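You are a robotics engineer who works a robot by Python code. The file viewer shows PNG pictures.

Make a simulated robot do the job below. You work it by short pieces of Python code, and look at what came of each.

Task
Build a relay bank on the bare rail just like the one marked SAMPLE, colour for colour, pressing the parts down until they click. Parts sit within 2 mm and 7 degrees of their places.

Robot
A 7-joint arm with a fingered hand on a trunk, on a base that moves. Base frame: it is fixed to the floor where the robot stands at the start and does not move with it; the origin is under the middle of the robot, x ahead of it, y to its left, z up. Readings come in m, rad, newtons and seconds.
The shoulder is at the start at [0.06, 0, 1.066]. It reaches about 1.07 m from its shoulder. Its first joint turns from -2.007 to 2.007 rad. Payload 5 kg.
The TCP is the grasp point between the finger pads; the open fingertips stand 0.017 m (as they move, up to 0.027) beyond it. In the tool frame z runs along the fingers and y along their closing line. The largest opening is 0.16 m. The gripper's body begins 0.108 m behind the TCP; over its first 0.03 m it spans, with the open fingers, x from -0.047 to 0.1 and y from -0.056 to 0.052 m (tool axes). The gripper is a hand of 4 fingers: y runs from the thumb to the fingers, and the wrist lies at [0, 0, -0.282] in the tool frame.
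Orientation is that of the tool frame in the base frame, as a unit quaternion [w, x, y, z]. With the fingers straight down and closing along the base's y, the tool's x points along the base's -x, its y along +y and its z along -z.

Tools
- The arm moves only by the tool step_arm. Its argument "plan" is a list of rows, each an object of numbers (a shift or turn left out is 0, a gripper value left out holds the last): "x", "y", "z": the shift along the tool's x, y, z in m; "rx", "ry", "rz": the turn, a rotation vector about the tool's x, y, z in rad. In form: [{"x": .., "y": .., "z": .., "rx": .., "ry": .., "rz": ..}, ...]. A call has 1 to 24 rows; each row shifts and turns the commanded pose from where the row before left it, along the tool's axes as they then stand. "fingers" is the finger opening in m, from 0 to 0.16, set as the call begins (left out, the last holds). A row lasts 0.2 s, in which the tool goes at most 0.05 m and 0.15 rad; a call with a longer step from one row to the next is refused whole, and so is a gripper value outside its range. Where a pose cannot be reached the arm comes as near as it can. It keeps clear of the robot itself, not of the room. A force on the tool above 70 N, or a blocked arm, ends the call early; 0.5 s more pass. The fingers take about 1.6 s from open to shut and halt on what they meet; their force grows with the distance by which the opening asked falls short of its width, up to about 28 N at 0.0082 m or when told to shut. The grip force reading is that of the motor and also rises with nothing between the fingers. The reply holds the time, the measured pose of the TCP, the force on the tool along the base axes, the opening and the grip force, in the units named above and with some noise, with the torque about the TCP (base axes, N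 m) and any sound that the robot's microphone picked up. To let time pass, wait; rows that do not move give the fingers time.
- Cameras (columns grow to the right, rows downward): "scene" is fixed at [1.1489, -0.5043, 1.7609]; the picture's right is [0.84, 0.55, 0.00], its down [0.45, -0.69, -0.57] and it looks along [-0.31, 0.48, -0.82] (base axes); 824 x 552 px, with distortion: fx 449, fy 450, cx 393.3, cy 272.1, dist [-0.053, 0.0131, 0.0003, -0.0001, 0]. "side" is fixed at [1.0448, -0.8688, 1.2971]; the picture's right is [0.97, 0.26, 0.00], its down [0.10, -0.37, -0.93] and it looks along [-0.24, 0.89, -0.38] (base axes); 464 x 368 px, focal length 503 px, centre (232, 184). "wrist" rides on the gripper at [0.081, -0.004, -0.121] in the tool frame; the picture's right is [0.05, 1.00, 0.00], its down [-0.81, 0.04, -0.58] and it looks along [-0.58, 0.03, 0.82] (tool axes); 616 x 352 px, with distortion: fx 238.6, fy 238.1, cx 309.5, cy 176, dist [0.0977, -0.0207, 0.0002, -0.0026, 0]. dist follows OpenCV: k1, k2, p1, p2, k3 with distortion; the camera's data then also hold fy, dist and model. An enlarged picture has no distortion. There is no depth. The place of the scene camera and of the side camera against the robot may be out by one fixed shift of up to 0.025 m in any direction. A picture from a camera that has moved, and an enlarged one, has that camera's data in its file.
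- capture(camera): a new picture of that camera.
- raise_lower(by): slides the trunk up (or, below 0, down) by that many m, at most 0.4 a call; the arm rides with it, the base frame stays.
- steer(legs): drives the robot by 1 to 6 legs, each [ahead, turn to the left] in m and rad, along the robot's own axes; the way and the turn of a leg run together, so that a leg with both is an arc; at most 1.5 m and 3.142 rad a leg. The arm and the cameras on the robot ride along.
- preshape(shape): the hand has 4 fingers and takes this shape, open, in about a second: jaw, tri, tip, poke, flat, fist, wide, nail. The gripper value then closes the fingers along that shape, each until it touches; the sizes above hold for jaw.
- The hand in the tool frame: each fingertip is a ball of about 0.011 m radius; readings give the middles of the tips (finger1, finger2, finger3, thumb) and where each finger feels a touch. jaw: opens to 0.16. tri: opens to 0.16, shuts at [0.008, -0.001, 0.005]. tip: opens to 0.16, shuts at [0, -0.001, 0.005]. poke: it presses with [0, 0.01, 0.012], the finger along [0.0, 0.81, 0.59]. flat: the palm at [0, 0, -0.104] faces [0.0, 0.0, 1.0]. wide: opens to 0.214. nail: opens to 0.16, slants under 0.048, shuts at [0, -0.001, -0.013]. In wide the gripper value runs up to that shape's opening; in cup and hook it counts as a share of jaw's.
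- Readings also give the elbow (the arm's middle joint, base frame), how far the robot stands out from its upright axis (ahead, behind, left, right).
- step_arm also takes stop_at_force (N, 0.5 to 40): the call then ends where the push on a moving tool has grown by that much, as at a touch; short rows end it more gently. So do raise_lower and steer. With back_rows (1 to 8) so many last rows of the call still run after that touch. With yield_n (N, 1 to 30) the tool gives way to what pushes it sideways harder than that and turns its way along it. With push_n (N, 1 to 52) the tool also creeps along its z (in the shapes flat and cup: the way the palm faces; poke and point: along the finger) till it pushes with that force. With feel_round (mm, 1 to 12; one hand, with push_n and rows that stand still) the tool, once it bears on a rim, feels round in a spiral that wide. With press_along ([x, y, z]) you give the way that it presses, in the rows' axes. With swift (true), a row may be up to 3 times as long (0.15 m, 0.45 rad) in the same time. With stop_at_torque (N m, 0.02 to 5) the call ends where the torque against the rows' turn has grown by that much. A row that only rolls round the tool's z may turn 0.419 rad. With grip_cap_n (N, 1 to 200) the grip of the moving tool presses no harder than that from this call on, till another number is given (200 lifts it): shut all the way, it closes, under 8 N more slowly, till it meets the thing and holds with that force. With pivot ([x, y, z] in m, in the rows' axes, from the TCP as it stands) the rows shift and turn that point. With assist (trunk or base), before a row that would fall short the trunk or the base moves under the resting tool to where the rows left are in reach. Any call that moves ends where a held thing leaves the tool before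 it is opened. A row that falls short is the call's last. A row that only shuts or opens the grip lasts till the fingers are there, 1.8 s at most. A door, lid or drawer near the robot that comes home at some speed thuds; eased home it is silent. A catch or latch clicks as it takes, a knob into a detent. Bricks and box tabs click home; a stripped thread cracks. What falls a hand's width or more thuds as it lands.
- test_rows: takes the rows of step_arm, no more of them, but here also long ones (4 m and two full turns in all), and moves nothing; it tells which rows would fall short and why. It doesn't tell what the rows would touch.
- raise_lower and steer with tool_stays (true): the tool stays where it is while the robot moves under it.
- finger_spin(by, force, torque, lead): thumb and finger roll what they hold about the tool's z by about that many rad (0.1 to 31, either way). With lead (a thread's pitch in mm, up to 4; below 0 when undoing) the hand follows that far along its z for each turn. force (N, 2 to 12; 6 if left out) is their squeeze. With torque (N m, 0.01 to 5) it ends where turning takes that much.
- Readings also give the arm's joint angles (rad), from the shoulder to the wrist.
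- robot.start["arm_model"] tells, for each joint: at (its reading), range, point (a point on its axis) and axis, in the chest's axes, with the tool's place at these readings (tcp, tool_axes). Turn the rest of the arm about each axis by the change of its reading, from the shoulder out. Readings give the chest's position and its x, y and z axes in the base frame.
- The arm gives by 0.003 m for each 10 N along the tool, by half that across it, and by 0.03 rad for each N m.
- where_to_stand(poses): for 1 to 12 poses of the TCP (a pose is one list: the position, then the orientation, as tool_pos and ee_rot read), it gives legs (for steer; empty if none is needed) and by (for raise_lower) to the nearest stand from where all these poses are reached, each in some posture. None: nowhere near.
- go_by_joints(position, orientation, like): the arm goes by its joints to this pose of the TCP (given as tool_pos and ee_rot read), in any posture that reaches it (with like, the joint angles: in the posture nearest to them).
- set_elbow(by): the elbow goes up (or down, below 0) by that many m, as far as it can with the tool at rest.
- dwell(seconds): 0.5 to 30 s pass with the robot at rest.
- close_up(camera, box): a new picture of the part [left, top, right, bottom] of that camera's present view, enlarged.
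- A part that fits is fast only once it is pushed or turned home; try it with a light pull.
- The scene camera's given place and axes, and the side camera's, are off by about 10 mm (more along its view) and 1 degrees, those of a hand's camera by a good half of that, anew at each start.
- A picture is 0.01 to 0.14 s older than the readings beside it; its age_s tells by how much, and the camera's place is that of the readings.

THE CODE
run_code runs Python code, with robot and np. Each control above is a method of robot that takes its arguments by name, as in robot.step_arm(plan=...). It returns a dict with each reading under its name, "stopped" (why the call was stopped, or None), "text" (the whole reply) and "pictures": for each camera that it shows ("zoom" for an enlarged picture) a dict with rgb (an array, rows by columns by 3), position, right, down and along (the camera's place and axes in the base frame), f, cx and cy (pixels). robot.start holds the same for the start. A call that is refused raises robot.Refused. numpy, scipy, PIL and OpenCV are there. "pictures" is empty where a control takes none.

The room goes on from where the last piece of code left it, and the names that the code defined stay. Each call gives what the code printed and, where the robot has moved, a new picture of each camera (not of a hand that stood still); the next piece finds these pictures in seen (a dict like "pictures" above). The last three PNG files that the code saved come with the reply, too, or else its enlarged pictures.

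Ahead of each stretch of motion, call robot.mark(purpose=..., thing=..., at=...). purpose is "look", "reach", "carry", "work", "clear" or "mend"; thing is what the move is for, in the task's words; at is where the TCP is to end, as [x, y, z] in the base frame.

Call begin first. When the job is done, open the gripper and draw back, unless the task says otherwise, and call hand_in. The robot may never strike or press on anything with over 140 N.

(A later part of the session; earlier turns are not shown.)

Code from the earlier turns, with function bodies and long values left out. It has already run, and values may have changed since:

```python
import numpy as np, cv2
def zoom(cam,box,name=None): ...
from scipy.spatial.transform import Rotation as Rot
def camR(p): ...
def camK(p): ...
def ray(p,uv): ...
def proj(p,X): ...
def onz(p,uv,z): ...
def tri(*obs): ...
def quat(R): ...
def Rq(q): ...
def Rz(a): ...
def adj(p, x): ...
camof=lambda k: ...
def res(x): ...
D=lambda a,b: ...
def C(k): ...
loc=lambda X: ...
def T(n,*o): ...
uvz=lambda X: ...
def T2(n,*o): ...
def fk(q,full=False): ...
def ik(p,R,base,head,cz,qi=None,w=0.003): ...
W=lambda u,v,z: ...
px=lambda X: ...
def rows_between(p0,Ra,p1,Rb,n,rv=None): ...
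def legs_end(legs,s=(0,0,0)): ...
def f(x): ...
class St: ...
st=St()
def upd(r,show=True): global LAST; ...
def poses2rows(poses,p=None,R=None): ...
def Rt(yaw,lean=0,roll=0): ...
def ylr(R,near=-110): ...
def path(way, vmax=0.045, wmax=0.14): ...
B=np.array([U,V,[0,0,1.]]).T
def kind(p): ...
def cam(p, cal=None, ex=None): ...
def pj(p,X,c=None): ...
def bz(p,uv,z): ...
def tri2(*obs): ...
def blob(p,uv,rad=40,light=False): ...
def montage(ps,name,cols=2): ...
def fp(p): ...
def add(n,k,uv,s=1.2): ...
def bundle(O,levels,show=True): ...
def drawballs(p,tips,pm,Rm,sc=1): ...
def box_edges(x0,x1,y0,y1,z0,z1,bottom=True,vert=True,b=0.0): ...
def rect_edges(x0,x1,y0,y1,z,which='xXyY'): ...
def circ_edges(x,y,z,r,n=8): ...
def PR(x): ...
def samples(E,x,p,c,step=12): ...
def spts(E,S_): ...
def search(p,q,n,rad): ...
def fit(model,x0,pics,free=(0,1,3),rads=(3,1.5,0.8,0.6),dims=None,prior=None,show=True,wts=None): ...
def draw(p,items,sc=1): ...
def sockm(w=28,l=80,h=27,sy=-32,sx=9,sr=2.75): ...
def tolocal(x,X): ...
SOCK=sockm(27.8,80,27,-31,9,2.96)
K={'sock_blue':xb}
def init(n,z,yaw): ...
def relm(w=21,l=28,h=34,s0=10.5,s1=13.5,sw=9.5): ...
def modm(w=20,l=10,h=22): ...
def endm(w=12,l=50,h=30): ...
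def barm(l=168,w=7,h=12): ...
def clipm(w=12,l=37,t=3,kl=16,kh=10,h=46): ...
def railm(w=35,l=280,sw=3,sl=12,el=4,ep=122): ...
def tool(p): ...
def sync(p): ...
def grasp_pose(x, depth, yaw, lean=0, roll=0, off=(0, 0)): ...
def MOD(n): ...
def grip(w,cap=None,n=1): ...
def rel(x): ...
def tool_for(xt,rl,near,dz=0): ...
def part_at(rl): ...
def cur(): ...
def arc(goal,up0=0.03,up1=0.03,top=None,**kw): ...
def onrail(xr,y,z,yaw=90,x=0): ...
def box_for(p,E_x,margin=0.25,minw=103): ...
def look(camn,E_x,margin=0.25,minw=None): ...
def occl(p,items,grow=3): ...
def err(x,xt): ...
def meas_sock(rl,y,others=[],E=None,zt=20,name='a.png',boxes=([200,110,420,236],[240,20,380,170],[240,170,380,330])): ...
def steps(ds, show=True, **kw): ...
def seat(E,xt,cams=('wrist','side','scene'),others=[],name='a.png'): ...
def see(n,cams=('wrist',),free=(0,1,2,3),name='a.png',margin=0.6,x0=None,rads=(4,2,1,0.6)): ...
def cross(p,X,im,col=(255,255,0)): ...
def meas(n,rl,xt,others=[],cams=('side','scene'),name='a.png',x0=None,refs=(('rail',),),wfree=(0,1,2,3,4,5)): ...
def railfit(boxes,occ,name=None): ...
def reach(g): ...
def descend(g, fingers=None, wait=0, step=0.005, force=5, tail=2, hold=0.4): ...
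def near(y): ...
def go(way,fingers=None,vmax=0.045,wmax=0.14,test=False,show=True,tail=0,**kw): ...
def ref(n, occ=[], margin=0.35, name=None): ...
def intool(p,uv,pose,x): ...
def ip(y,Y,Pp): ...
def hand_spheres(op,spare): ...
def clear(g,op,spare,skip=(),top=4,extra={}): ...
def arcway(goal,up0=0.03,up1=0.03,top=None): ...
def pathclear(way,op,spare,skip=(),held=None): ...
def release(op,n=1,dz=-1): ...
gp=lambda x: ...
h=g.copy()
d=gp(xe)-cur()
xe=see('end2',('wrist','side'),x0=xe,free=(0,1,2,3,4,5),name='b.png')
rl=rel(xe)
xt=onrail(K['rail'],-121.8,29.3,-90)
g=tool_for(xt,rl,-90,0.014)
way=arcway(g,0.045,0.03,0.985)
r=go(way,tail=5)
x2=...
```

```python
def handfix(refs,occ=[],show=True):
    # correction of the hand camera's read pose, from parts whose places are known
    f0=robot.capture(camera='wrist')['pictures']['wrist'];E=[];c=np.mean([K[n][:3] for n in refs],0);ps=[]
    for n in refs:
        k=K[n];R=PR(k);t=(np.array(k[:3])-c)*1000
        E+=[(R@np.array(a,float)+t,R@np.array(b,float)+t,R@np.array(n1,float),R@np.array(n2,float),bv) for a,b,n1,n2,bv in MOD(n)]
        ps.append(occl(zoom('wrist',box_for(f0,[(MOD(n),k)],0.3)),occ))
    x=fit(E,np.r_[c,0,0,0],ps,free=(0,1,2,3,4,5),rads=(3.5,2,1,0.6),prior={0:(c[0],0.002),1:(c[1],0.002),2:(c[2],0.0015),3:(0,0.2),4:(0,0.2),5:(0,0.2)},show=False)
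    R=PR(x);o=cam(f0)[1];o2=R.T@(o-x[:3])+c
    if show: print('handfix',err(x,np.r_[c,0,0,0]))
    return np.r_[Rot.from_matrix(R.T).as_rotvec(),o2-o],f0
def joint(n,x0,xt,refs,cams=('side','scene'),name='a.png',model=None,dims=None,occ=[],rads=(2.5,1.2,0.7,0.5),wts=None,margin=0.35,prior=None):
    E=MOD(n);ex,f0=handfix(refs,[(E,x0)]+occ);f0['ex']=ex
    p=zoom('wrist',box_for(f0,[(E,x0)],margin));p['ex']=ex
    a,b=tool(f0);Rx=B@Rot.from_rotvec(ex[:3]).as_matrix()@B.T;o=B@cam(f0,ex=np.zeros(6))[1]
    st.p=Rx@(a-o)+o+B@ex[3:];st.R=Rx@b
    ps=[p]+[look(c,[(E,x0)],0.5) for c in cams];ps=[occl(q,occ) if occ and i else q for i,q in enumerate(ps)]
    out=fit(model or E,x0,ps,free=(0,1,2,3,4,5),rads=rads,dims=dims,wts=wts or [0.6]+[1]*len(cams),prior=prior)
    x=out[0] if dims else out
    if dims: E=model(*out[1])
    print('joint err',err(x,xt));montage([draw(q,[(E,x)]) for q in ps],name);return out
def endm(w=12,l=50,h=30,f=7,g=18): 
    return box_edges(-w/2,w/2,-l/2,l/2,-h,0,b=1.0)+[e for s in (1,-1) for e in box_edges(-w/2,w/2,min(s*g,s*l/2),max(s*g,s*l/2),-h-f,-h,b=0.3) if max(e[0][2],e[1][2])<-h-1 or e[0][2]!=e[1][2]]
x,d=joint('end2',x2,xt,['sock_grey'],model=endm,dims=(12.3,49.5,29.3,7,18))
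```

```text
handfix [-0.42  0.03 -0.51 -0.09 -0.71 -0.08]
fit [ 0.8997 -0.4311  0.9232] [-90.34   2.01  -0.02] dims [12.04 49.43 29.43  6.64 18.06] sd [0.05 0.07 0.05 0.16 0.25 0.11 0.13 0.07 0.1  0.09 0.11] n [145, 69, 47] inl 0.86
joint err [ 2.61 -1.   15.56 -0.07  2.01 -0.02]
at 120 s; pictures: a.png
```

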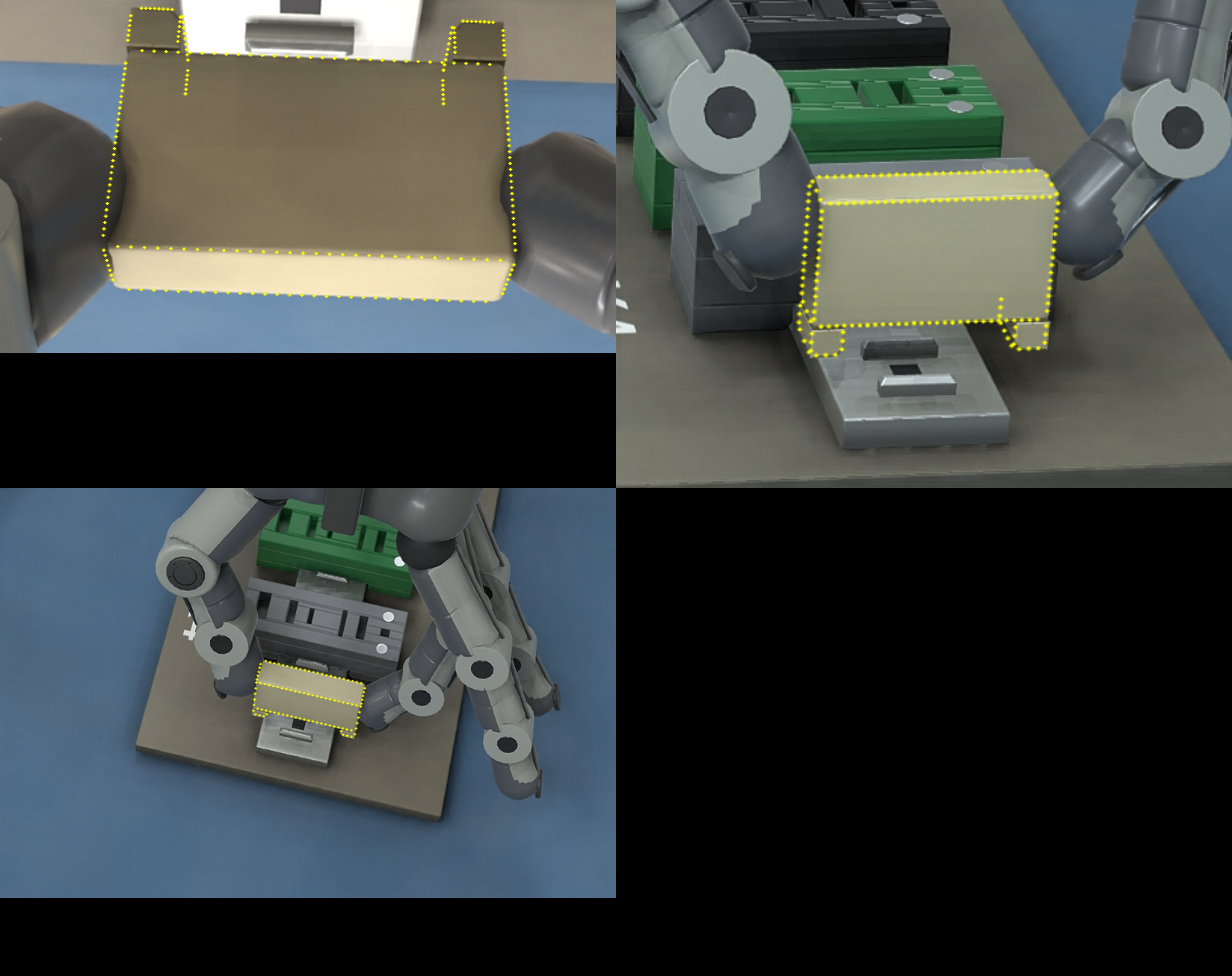

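```python
END=endm(12.04,49.45,29.4,6.7,18.06)
def place_to(x,xt,dz,gain=1.0,tail=3,**kw):
    # move the held part from pose x to dz above pose xt
    xg=np.array(xt,float).copy();xg[4:]=xg[4:]+(1-gain)*(np.array(x[4:])-xg[4:]);rl=rel(x)
    r=go([tool_for(xg,rl,st.yaw,dz)],vmax=0.004,wmax=0.03,tail=tail,**kw);return rl
xt=onrail(K['rail'],-121.8,29.6,-90,x=0.2)
rl=place_to(x,xt,0.0095,0.8)
x=joint('end2',part_at(rl),xt,['sock_grey'])
```

```text
t 120.9 uvz [ 0.8981 -0.4296  0.9117] meas-cmd mm [-1.  -2.3  0. ] rot mrad [-22.6  -8.4  -3.4] F [-0.3, 0.4, -0.8] M [0.0, 0.0, 0.01] open 0.0454 grip 28.3 stop None
   q [-0.037, 1.108, -0.38, 1.049, -0.459, 1.08, -0.393] chest z 1.185 tips [[0.0301, 0.1079, -0.0017], [0.0002, 0.0314, 0.0061], [-0.0303, 0.0944, 0.0043], [0.0008, -0.0353, 0.0027]]
    ['mean force: [-0.11, -0.38, -0.09]', 'touch: [-, [-0.0001, 0.0241, 0.0055], -, [-0.0005, -0.0257, 0.0035]]', "joints allow a turn about the tool's z of: [4.189, -2.793]"]
handfix [-2.21  0.15 -1.07 -0.01 -0.65 -0.07]
fit [ 0.8974 -0.4302  0.9172] [-90.16   0.54   0.05] dims None sd [0.05 0.06 0.03 0.17 0.23 0.1 ] n [133, 69, 49] inl 0.86
joint err [ 0.14 -0.07  9.26  0.11  0.54  0.05]
at 121 s; pictures: scene, wrist, side, a.png
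```

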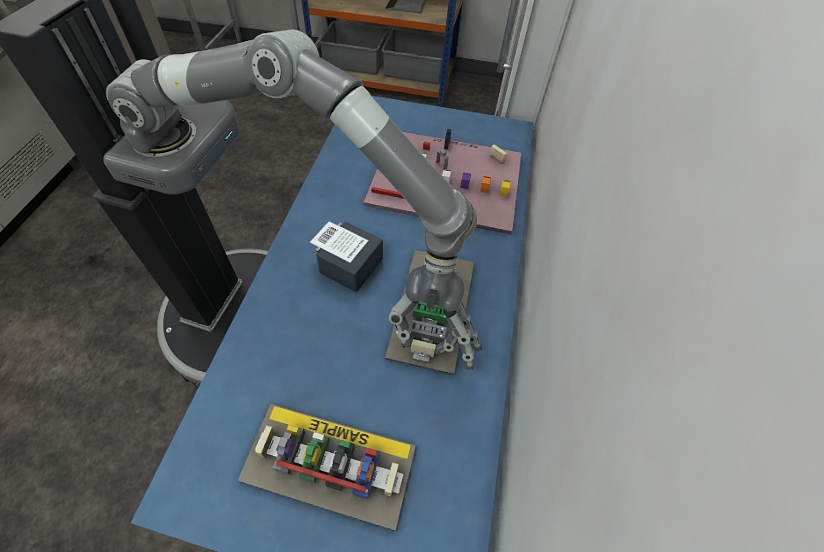

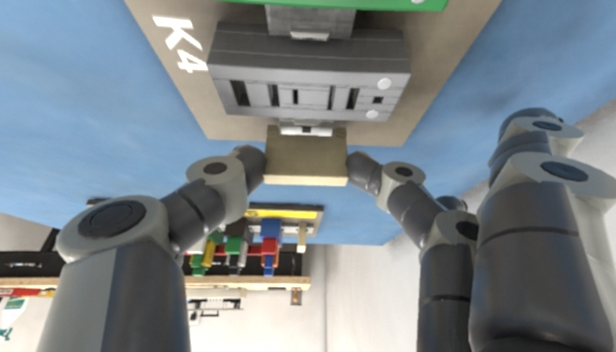

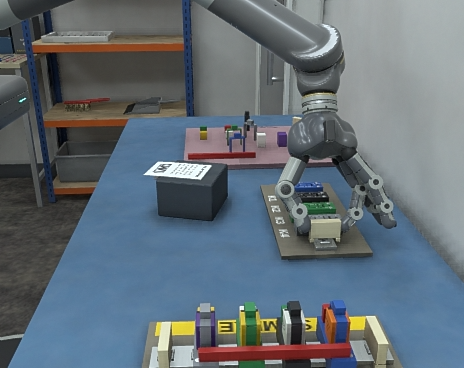

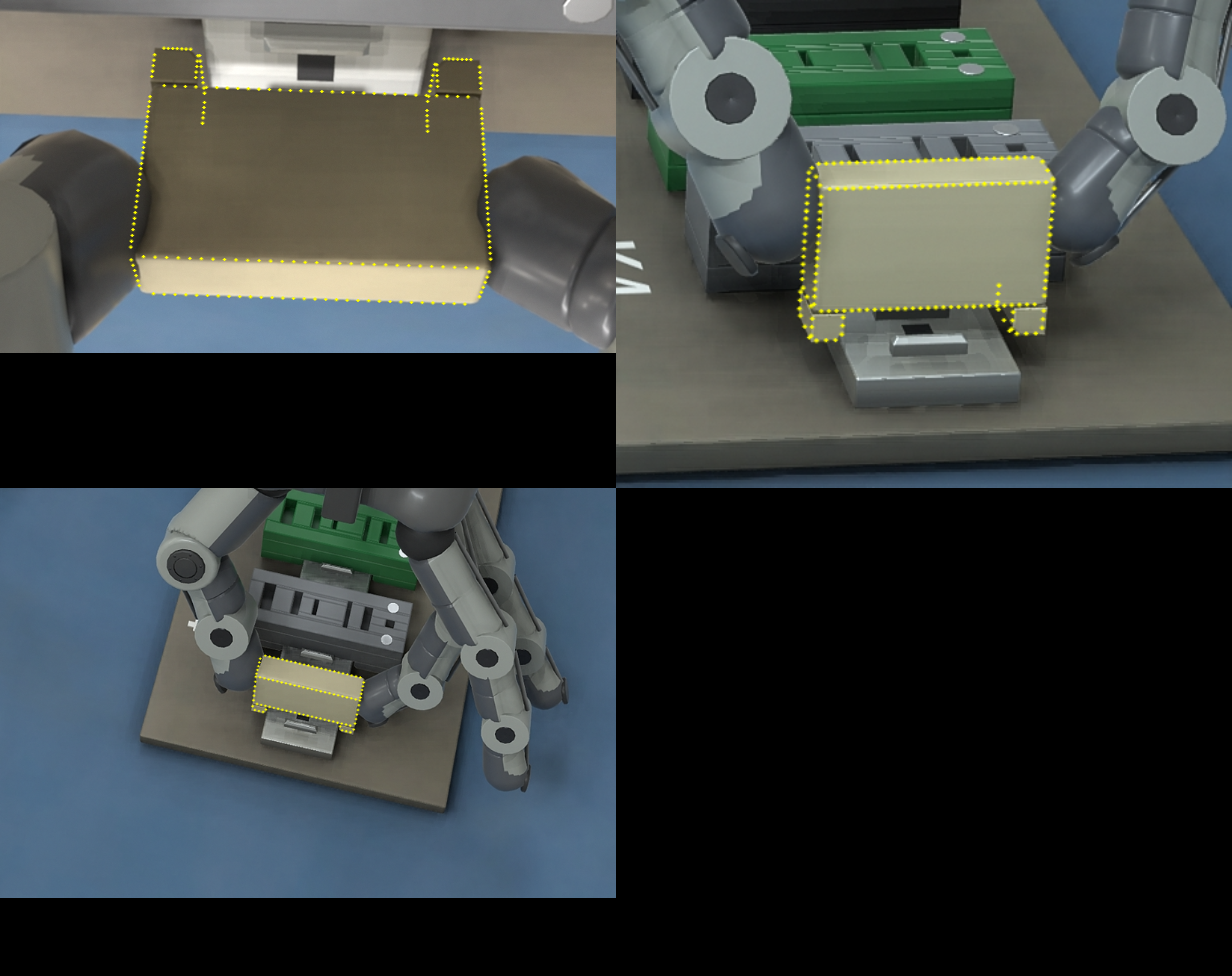

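```python
def joint(n,x0,xt,refs,cams=('side','scene'),name='a.png',model=None,dims=None,occ=[],rads=(2.5,1.2,0.7,0.5),wts=None,margin=0.35,prior=None):
    E=MOD(n);ex,f0=handfix(refs,[(E,x0)]+occ);f0['ex']=ex
    p=zoom('wrist',box_for(f0,[(E,x0)],margin));p['ex']=ex
    st.p,st.R=tool(f0)
    ps=[p]+[look(c,[(E,x0)],0.5) for c in cams];ps=[occl(q,occ) if occ and i else q for i,q in enumerate(ps)]
    out=fit(model or E,x0,ps,free=(0,1,2,3,4,5),rads=rads,dims=dims,wts=wts or [0.6]+[1]*len(cams),prior=prior)
    x=out[0] if dims else out
    if dims: E=model(*out[1])
    print('joint err',err(x,xt));montage([draw(q,[(E,x)]) for q in ps],name);return out
x=joint('end2',x,xt,['sock_grey'])
robot.mark(purpose='work',thing='end stop',at=list(W(*tool_for(xt,rel(x),-90)[:3])))
r=steps([(-0.1,-0.1,-1.5),(0,0,-2)]+[(-0.15,-0.1,-2.5)]*12,stop_at_force=28)
xe=seat(END,xt)
```

```text
handfix [-2.21  0.13 -1.08 -0.02 -0.65 -0.07]
fit [ 0.8974 -0.4302  0.9172] [-90.14   0.49   0.04] dims None sd [0.05 0.07 0.03 0.17 0.23 0.1 ] n [132, 69, 49] inl 0.87
joint err [ 0.14 -0.07  9.25  0.13  0.49  0.04]
t 123.9 uvz [ 0.898  -0.4284  0.9023] meas-cmd mm [ 1.4  0.  24.3] rot mrad [-13.3  -8.7   2.1] F [-2.6, 1.1, 6.9] M [0.01, 0.01, 0.0] open 0.0469 grip 28.4 stop stopped in row 13: the force on the tool changed by as much as was asked; the commanded pose now lies on the row's line, as far along as the tool got
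   q [-0.037, 1.122, -0.379, 1.049, -0.456, 1.061, -0.377] chest z 1.1846 tips [[0.0301, 0.1079, -0.0017], [0.0003, 0.0306, 0.0045], [-0.0292, 0.0936, 0.0046], [0.0008, -0.0353, 0.0027]]
    ['touch: [-, [0.0, 0.0241, 0.0058], -, [-0.0001, -0.0261, 0.0034]]', "joints allow a turn about the tool's z of: [4.189, -2.793]", 'heard: snap', "stopped in row 13: the force on the tool changed by as much as was asked; the commanded pose now lies on the row's line, as far along as the tool got"]
sync shift mm [-0.6  1.1  0. ] pose [ 0.8974 -0.4273  0.9023] [-90.35  27.74  -0.21]
fit [ 0.8971 -0.4289  0.9094] [-96.74   3.79   3.43] dims None sd [0.08 0.27 0.14 0.43 0.32 0.21] n [117] inl 0.62
fit [ 0.8972 -0.4307  0.9088] [-90.4    0.91  -0.08] dims None sd [0.11 0.11 0.08 0.33 0.31 0.26] n [69, 47] inl 0.91
seat err fixed [-0.13 -0.55  0.92 -0.13  0.91 -0.08]
at 124 s; pictures: scene, wrist, side, a.png
```

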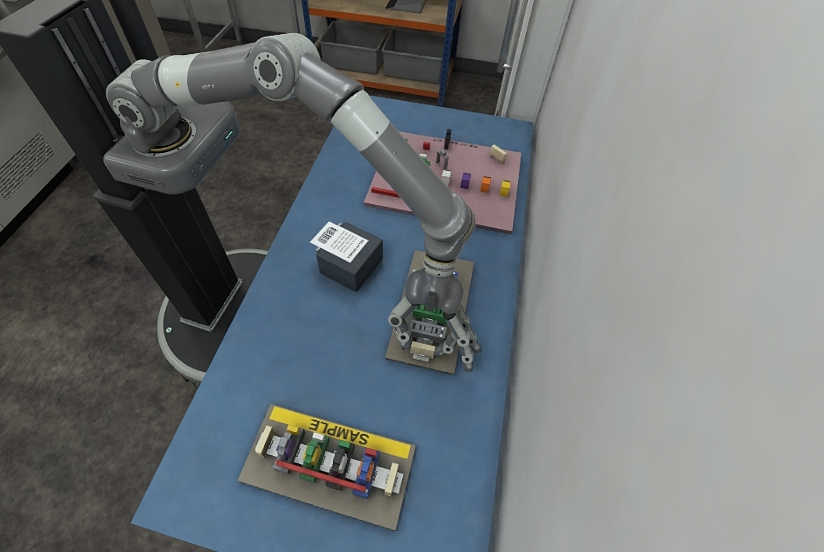

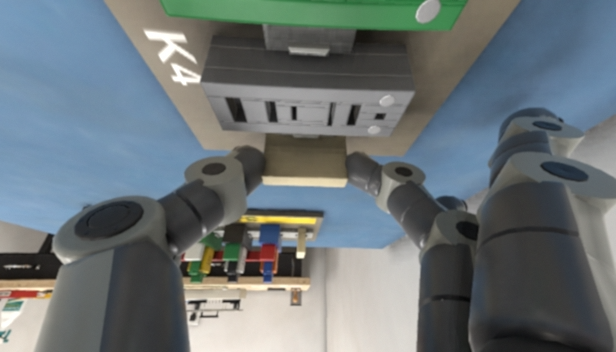

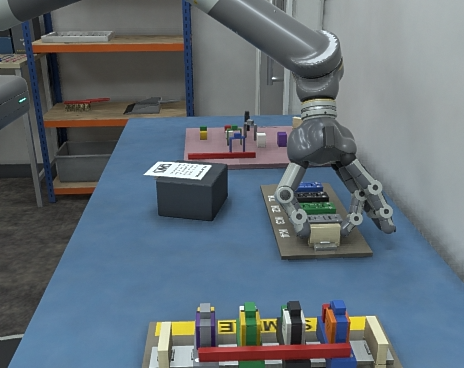

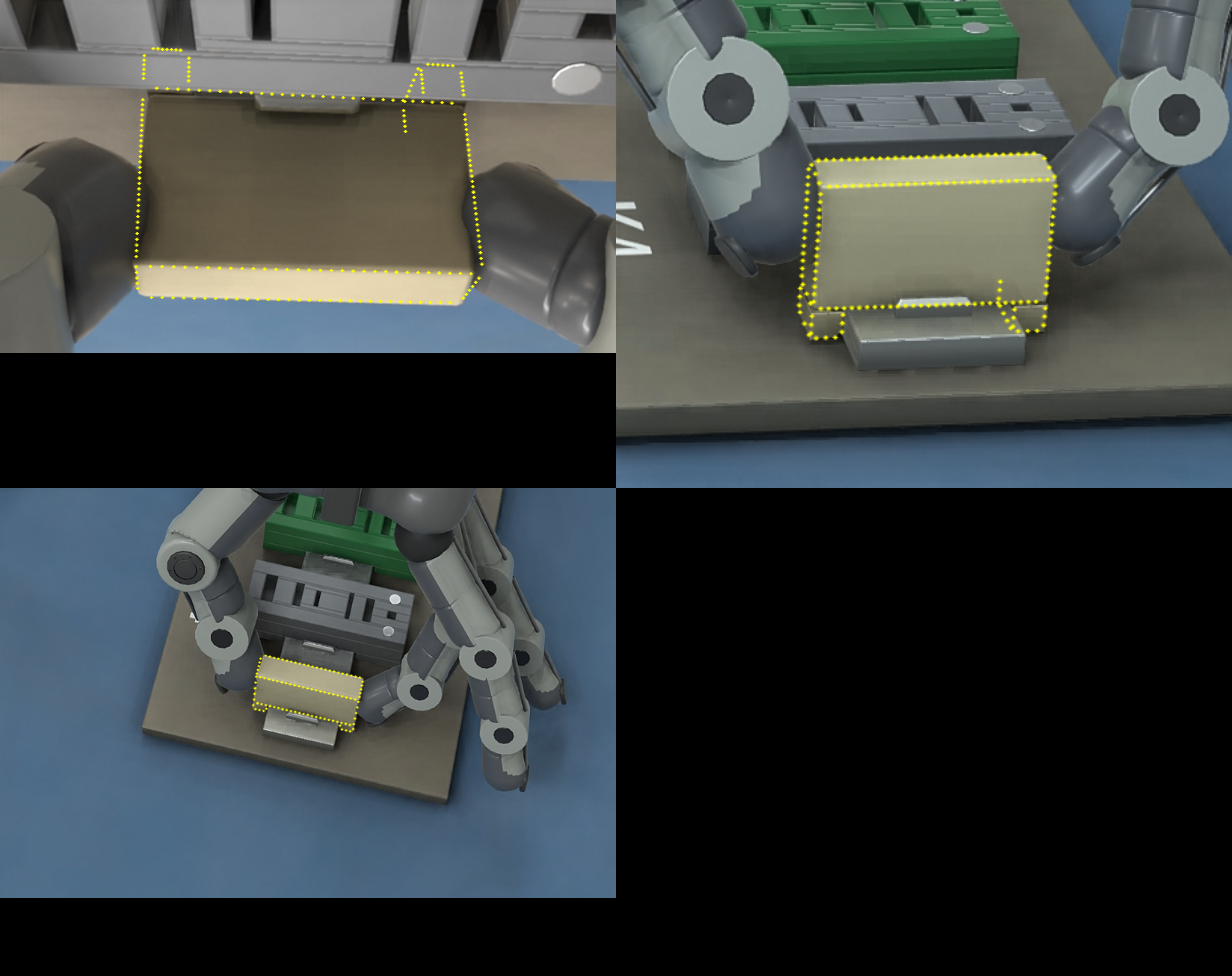

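```python
def pull(n=3,d=2.3): return steps([(0,0,d)]*n+[(0,0,0)]*2)
r=pull();xe=seat(END,xt,cams=('side','scene'),name='b.png');K['end2']=xe
assert abs(xe[2]-xt[2])<0.0016
robot.mark(purpose='clear',thing='end stop',at=list(st.p+[0,0,0.045]))
release(0.066)
g=gp(K['end1']);h=g.copy();h[2]+=0.04
way=arcway(h,0.045,0.0,0.99);print(pathclear(way,0.066,125),go(way,test=True))
robot.mark(purpose='reach',thing='second end stop',at=list(W(*g[:3])))
r=go(way,tail=4)
xe=see('end1',('wrist','side','scene'))
```

```text
t 125.0 uvz [ 0.8982 -0.4283  0.9037] meas-cmd mm [ 0.8 -1.  -5.5] rot mrad [ 4.7 -1.5  0.5] F [2.2, 1.9, -5.7] M [0.03, -0.06, 0.06] open 0.0463 grip 27.8 stop None
   q [-0.038, 1.114, -0.379, 1.061, -0.454, 1.052, -0.375] chest z 1.1846 tips [[0.0301, 0.1079, -0.0017], [-0.0002, 0.0312, 0.0066], [-0.0292, 0.0936, 0.0046], [0.0008, -0.0353, 0.0027]]
    ['mean force: [2.11, 0.9, -4.93]', 'touch: [-, [0.0, 0.0233, 0.0059], -, [-0.0003, -0.0259, 0.0025]]', "joints allow a turn about the tool's z of: [4.189, -2.793]"]
fit [ 0.8972 -0.4307  0.9088] [-90.51   0.94  -0.14] dims None sd [0.1  0.11 0.08 0.33 0.31 0.26] n [69, 47] inl 0.9
seat err fixed [-0.14 -0.55  0.92 -0.24  0.94 -0.14]
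sync shift mm [-1.  -1.6 -3.7] pose [ 0.8964 -0.4289  0.9045] [-90.35  27.76  -0.02]
[(7.5, 'end2', 'f2'), (21.0, 'rail', 'tn'), (21.9, 'sock_grey', 't'), (24.7, 'clip_black', 'f1'), (25.7, 'end1', 'f2n')] every row is in reach
fingertips at the last pose, as now bent (base frame): [[0.737, 0.545, 0.942], [0.816, 0.554, 0.944], [0.759, 0.596, 0.966], [0.9, 0.527, 0.945]]
t 131.8 uvz [0.9844 0.2322 0.9491] meas-cmd mm [-0.4  1.5  1.5] rot mrad [ 7.9 -0.9  2.9] F [0.1, -0.7, 0.6] M [0.0, 0.0, -0.02] open 0.0656 grip 0.1 stop None
   q [-0.223, 1.237, 0.616, 0.745, -0.661, 1.009, -2.314] chest z 1.1857 tips [[0.0305, 0.1244, -0.0151], [-0.0001, 0.0443, 0.0058], [-0.0306, 0.124, -0.0156], [0.0007, -0.0458, 0.0033]]
    ['mean force: [-0.14, -0.16, -0.24]', "joints allow a turn about the tool's z of: [5.76, -0.698]"]
sync shift mm [-0.7  1.5  1. ] pose [0.9841 0.2322 0.9486] [53.52 26.2  -0.1 ]
fit [0.9893 0.2325 0.911 ] [53.49  0.    0.  ] dims None sd [0.08 0.1  0.11 0.14] n [118] inl 0.73
end1 moved [ 2.24  0.72 -0.1   0.1   0.    0.  ]
at 132 s; pictures: scene, wrist, side, b.png, a.png
```

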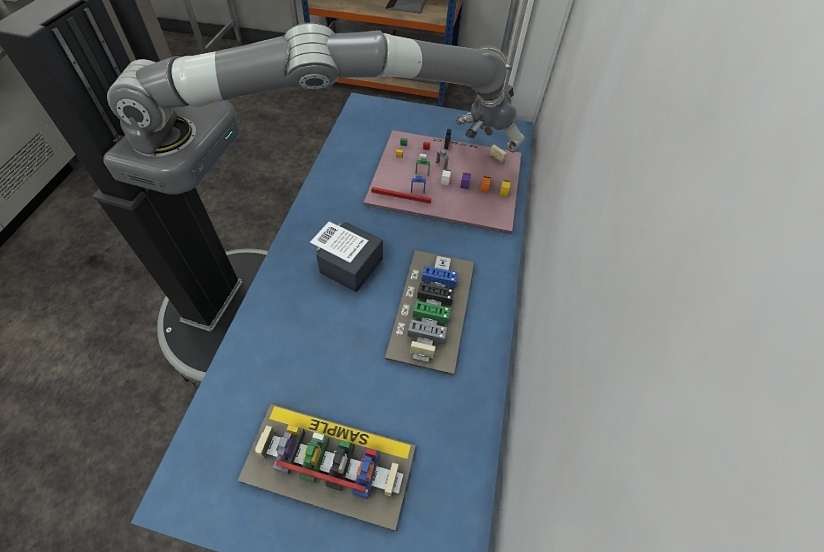

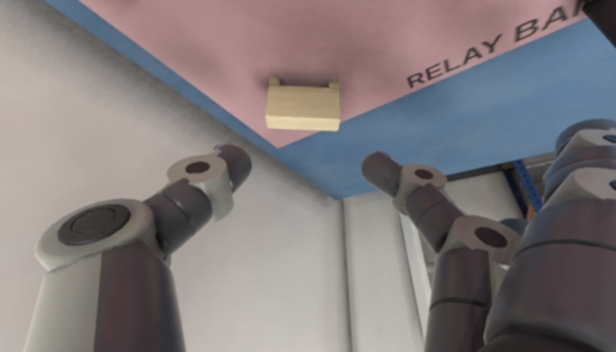

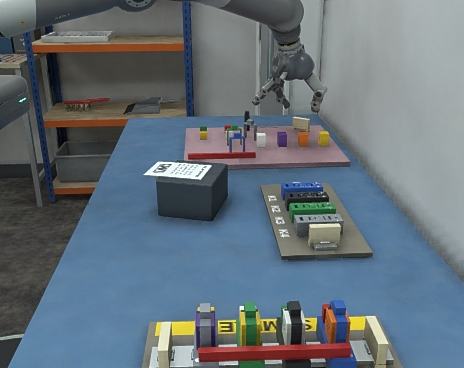

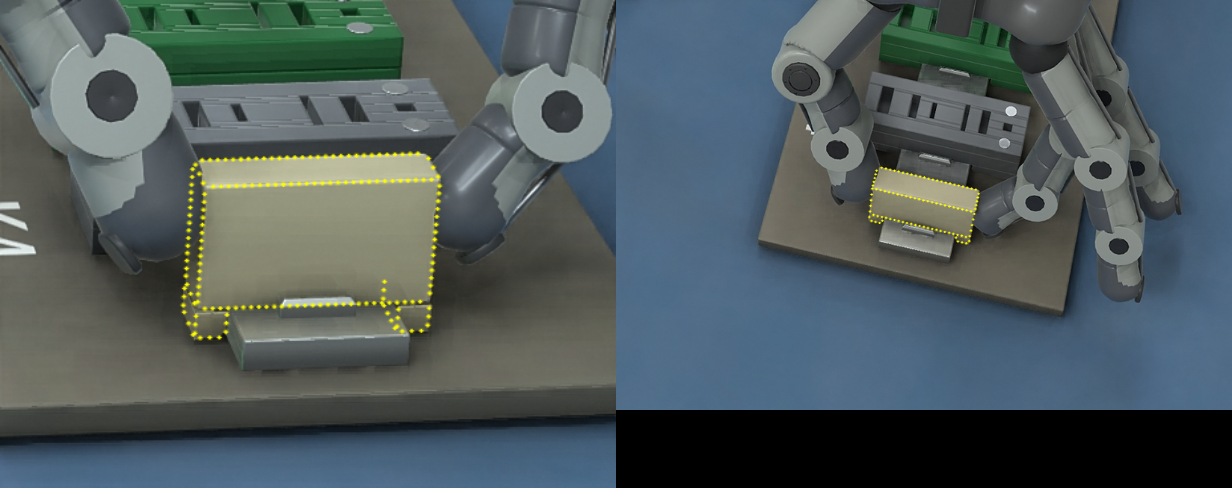

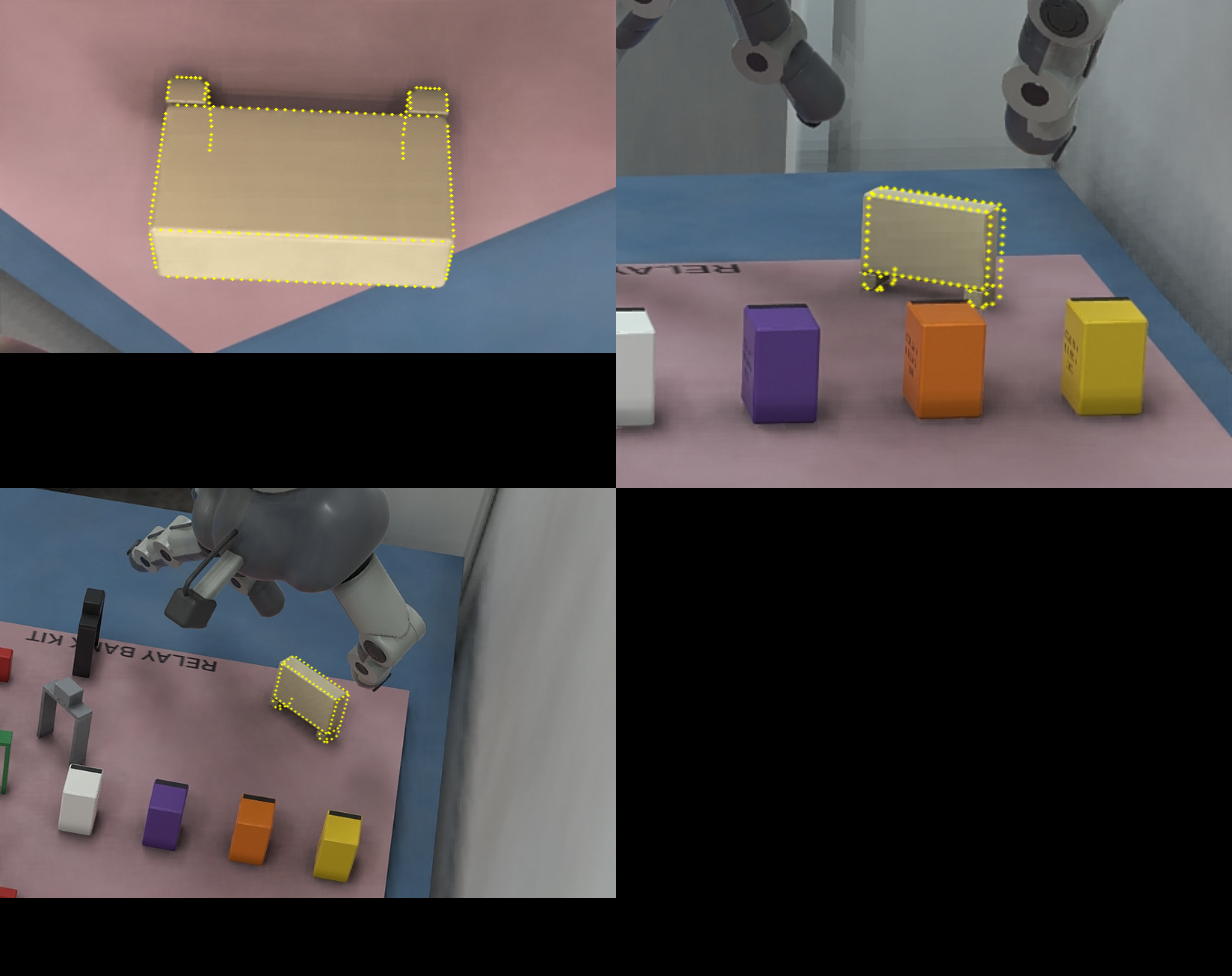

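```python
def pick(n,x,gp,op,shut,cap=None,name='b.png',tol=0.003,cams=('wrist','side')):
    r=descend(gp(x),op);assert not r['stopped']
    x=see(n,cams,x0=x,name=name);d=gp(x)-cur();print('to go',np.round(d,4))
    assert np.linalg.norm(d[:3])<tol+0.001 and abs(d[3])<3
    kw={} if cap is None else dict(grip_cap_n=cap)
    if np.linalg.norm(d[:3])>0.0013:
        steps([tuple(d[:3]*1000)],show=False);r=steps([(0,0,0)],fingers=shut,**kw)
    else: r=steps([tuple(d[:3]*1000),(0,0,0),(0,0,0)],fingers=shut,**kw)
    x=see(n,cams,x0=x,free=(0,1,2,3,4,5),name=name,rads=(2.5,1.2,0.6));rl=rel(x);print(rl);return x,rl
xe,rl=pick('end1',xe,gp,0.064,0.036)
xt=onrail(K['rail'],121.8,30.4,-90,x=0.1);g=tool_for(xt,rl,-90,0.014);print(g,reach(g))
way=arcway(g,0.045,0.03,0.985);print(pathclear(way,0.046,90,['end1']))
robot.mark(purpose='carry',thing='second end stop',at=list(W(*tool_for(xt,rl,-90)[:3])))
r=go(way,tail=5)
if not r['stopped']:
    x,x2=meas('end1',rl,xt)
```

```text
t 134.2 uvz [0.9877 0.2307 0.9086] meas-cmd mm [ 0.6 -0.7  1.1] rot mrad [ 7.9 -0.9  1.2] F [0.4, -0.2, -0.5] M [0.01, -0.01, 0.03] open 0.0644 grip 0.1 stop None
   q [-0.23, 1.302, 0.611, 0.717, -0.656, 0.967, -2.316] chest z 1.1857 tips [[0.0305, 0.1244, -0.0151], [-0.0001, 0.0431, 0.0057], [-0.0306, 0.124, -0.0156], [0.0003, -0.0449, 0.0042]]
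    ['mean force: [0.37, 0.09, 0.26]', "joints allow a turn about the tool's z of: [5.76, -0.698]"]
sync shift mm [-0.6  0.4  0.9] pose [0.9865 0.2318 0.9084] [53.45 26.27 -0.17]
fit [0.9886 0.2322 0.9101] [53.43  0.    0.  ] dims None sd [0.07 0.09 0.08 0.19] n [118] inl 0.66
end1 moved [-0.75 -0.28 -0.88 -0.06  0.    0.  ]
to go [-0.0002 -0.0006 -0.0017 -0.0213 -0.271   0.1683]
t 136.0 uvz [0.9866 0.23   0.9071] meas-cmd mm [ 0.3 -1.2  0.5] rot mrad [-0.1 -1.5  0.4] F [-1.2, 0.0, 0.7] M [-0.03, 0.03, -0.03] open 0.0457 grip 28.3 stop None
   q [-0.229, 1.304, 0.611, 0.723, -0.656, 0.96, -2.314] chest z 1.1857 tips [[0.03, 0.11, -0.0029], [0.0, 0.0314, 0.0058], [-0.0302, 0.1103, -0.0035], [-0.0001, -0.0334, 0.0025]]
    ['mean force: [-0.1, 0.18, -0.06]', 'touch: [-, [0.0, 0.025, 0.0049], -, [-0.0001, -0.0258, 0.0035]]', "joints allow a turn about the tool's z of: [5.76, -0.698]"]
sync shift mm [-0.5 -0.9  1. ] pose [0.9858 0.2303 0.9076] [53.49 26.23 -0.1 ]
fit [0.9869 0.2303 0.9134] [54.15  1.48 -0.82] dims None sd [0.15 0.27 0.14 0.42 0.31 0.24] n [114] inl 0.79
end1 moved [-1.66 -1.85  3.27  0.71  1.48 -0.82]
(array([-0.0032, -0.0008, -0.0049]), array([[-0.9095,  0.0088, -0.4156],
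       [ 0.0106,  0.9999, -0.0022],
       [ 0.4155, -0.0064, -0.9096]]))
[  0.8991  -0.1857   0.9169 -90.8211  24.5554   0.1393] 0.7015
[(12.3, 'foam', 'f1'), (21.1, 'sock_blue', 'tn'), (23.1, 'table', 'f1'), (23.6, 'rail', 'f1'), (40.3, 'clip_black', 'f1')]
t 141.8 uvz [ 0.9006 -0.1864  0.9175] meas-cmd mm [ 1.5 -0.7  0.6] rot mrad [-10.9  -3.    1.7] F [0.3, -0.6, -0.3] M [0.02, -0.01, -0.04] open 0.0455 grip 28.2 stop None
   q [-0.342, 1.047, -0.316, 1.121, -0.531, 1.243, -0.138] chest z 1.1857 tips [[0.0297, 0.0954, 0.0048], [0.0, 0.0314, 0.0058], [-0.0305, 0.0951, 0.004], [-0.0001, -0.0334, 0.0025]]
    ['mean force: [0.33, 0.27, -0.5]', 'touch: [-, [-0.0001, 0.0254, 0.0051], -, [-0.0006, -0.025, 0.0042]]', "joints allow a turn about the tool's z of: [4.189, -2.967]"]
sync shift mm [ 0.2 -1.2  0.9] pose [ 0.8993 -0.1869  0.9178] [-90.81  25.23   0.17]
fit [ 0.8988 -0.1901  0.9228] [-90.8    2.99   0.48] dims None sd [0.09 0.21 0.11 0.43 0.27 0.21] n [131] inl 0.86
in hand shift mm [-1.82  0.36  1.84] err wrist(raw) [ 0.44 -3.61 14.09 -0.53  2.99  0.48]
fit [ 0.8992 -0.1892  0.9224] [-90.95   1.94   0.58] dims None sd [0.13 0.19 0.14 0.31 0.44 0.28] n [57, 46] inl 0.9
err fixed [ 0.9  -2.72 13.68 -0.69  1.94  0.58]
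at 142 s; pictures: scene, wrist, side, b.png, a.png
```

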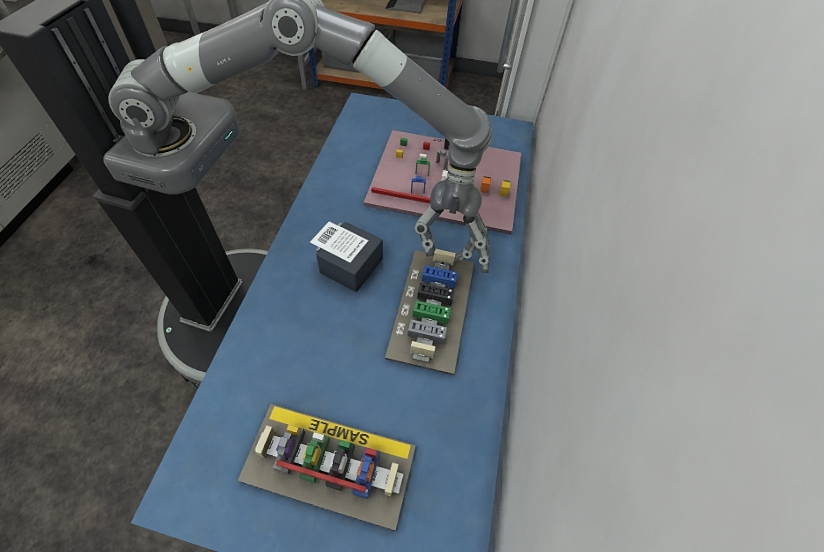

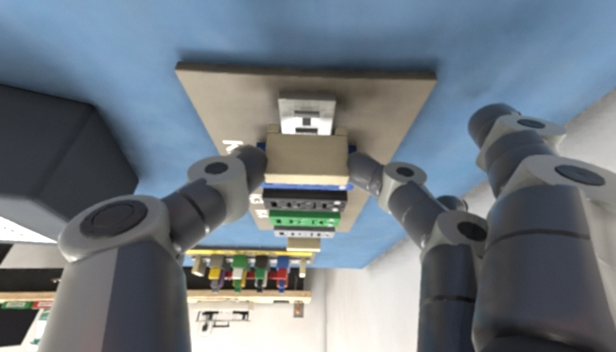

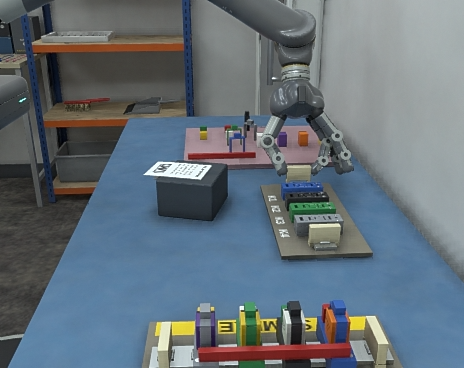

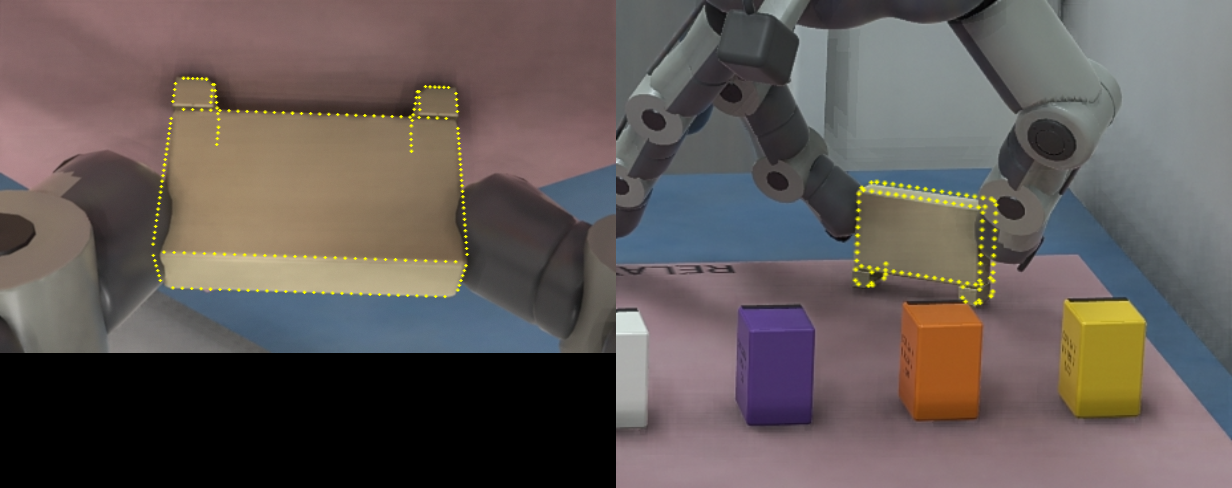

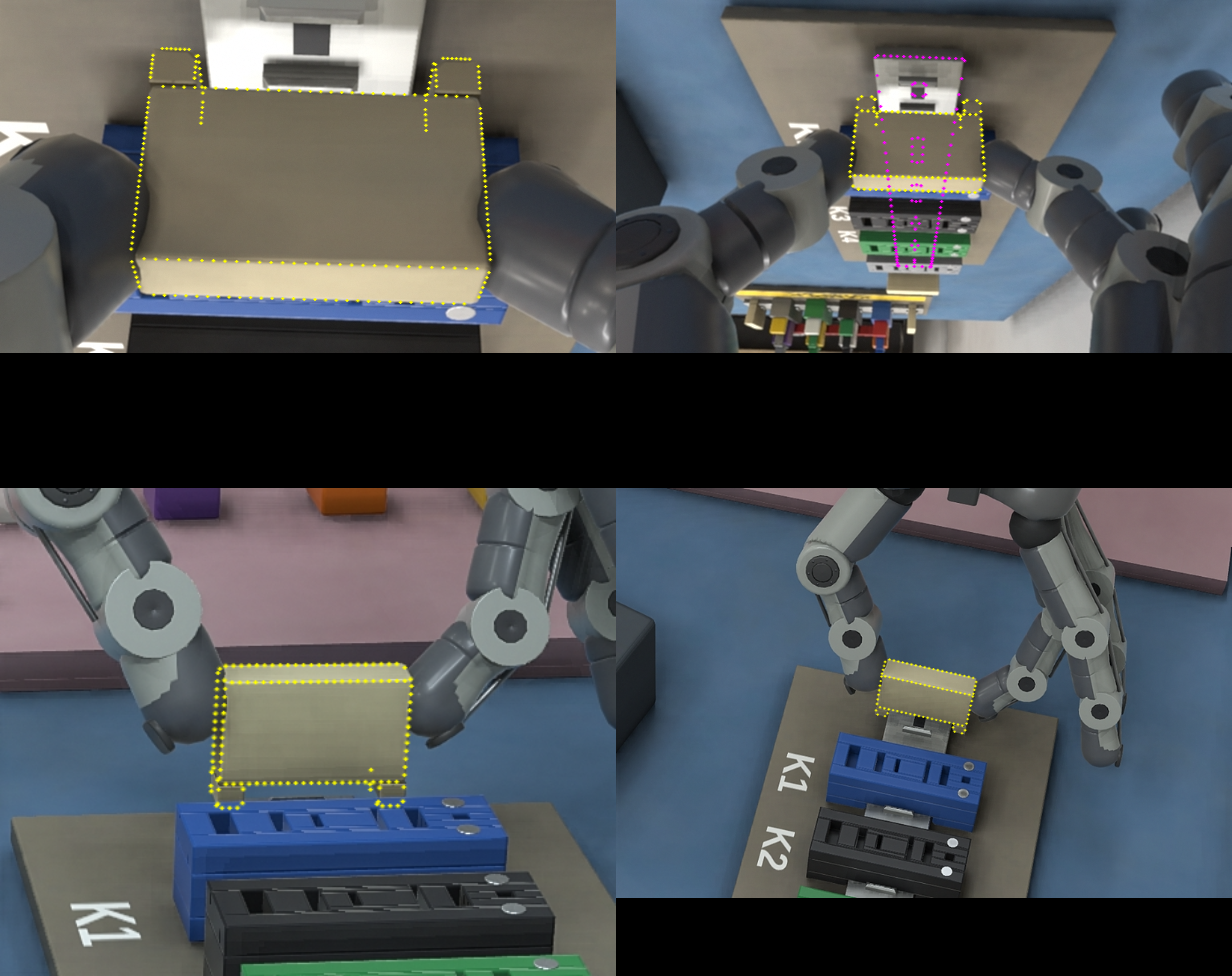

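```python
def fixed(n,x0,xt,occ=[],name='a.png',prior=None,rads=(2.5,1.2,0.7,0.5)):
    E=MOD(n);ps=[look(c,[(E,x0)],0.5) for c in ('side','scene')]
    x=fit(E,x0,[occl(q,occ) for q in ps],free=(0,1,2,3,4,5),rads=rads,prior=prior);print('fixed err',err(x,xt))
    f0=robot.capture(camera='wrist')['pictures']['wrist'];sync(f0);p=zoom('wrist',box_for(f0,[(E,x)],0.9))
    montage([draw(q,[(E,x)]) for q in ps]+[p['rgb']],name);return x
SO=[(SOCK,K[n]) for n in ('sock_blue','sock_black')]
x=fixed('end1',x2,xt,SO)
rl=place_to(x,xt,0.0095,0.8)
x=fixed('end1',part_at(rl),xt,SO)
```

```text
fit [ 0.8993 -0.1892  0.9224] [-91.32   1.66   0.59] dims None sd [0.14 0.21 0.16 0.45 0.42 0.36] n [56, 46] inl 0.85
fixed err [ 0.97 -2.68 13.67 -1.05  1.66  0.59]
sync shift mm [0. 0. 0.] pose [ 0.8993 -0.1869  0.9178] [-90.81  25.23   0.17]
t 143.1 uvz [ 0.8991 -0.1848  0.9141] meas-cmd mm [ 0.8 -0.5  0.5] rot mrad [ 7.   9.1 -5.2] F [0.6, 0.1, 0.3] M [0.03, 0.01, 0.02] open 0.0455 grip 28.2 stop None
   q [-0.356, 1.049, -0.321, 1.136, -0.538, 1.22, -0.122] chest z 1.1857 tips [[0.0297, 0.0954, 0.0048], [0.0, 0.0314, 0.0058], [-0.0305, 0.0951, 0.004], [-0.0001, -0.0334, 0.0025]]
    ['mean force: [-0.01, -0.16, -0.17]', 'touch: [-, [0.0001, 0.025, 0.0055], -, [-0.0006, -0.0256, 0.0037]]', "joints allow a turn about the tool's z of: [4.014, -3.142]"]
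fit [ 0.8982 -0.1865  0.9187] [-90.48   0.82   0.03] dims None sd [0.16 0.2  0.16 0.51 0.41 0.46] n [52, 44] inl 0.86
fixed err [-0.15  0.04 10.   -0.21  0.82  0.03]
sync shift mm [0.8 1.  0.3] pose [ 0.8991 -0.1833  0.9139] [-89.96  25.87   0.04]
at 143 s; pictures: scene, wrist, side, a.png
```

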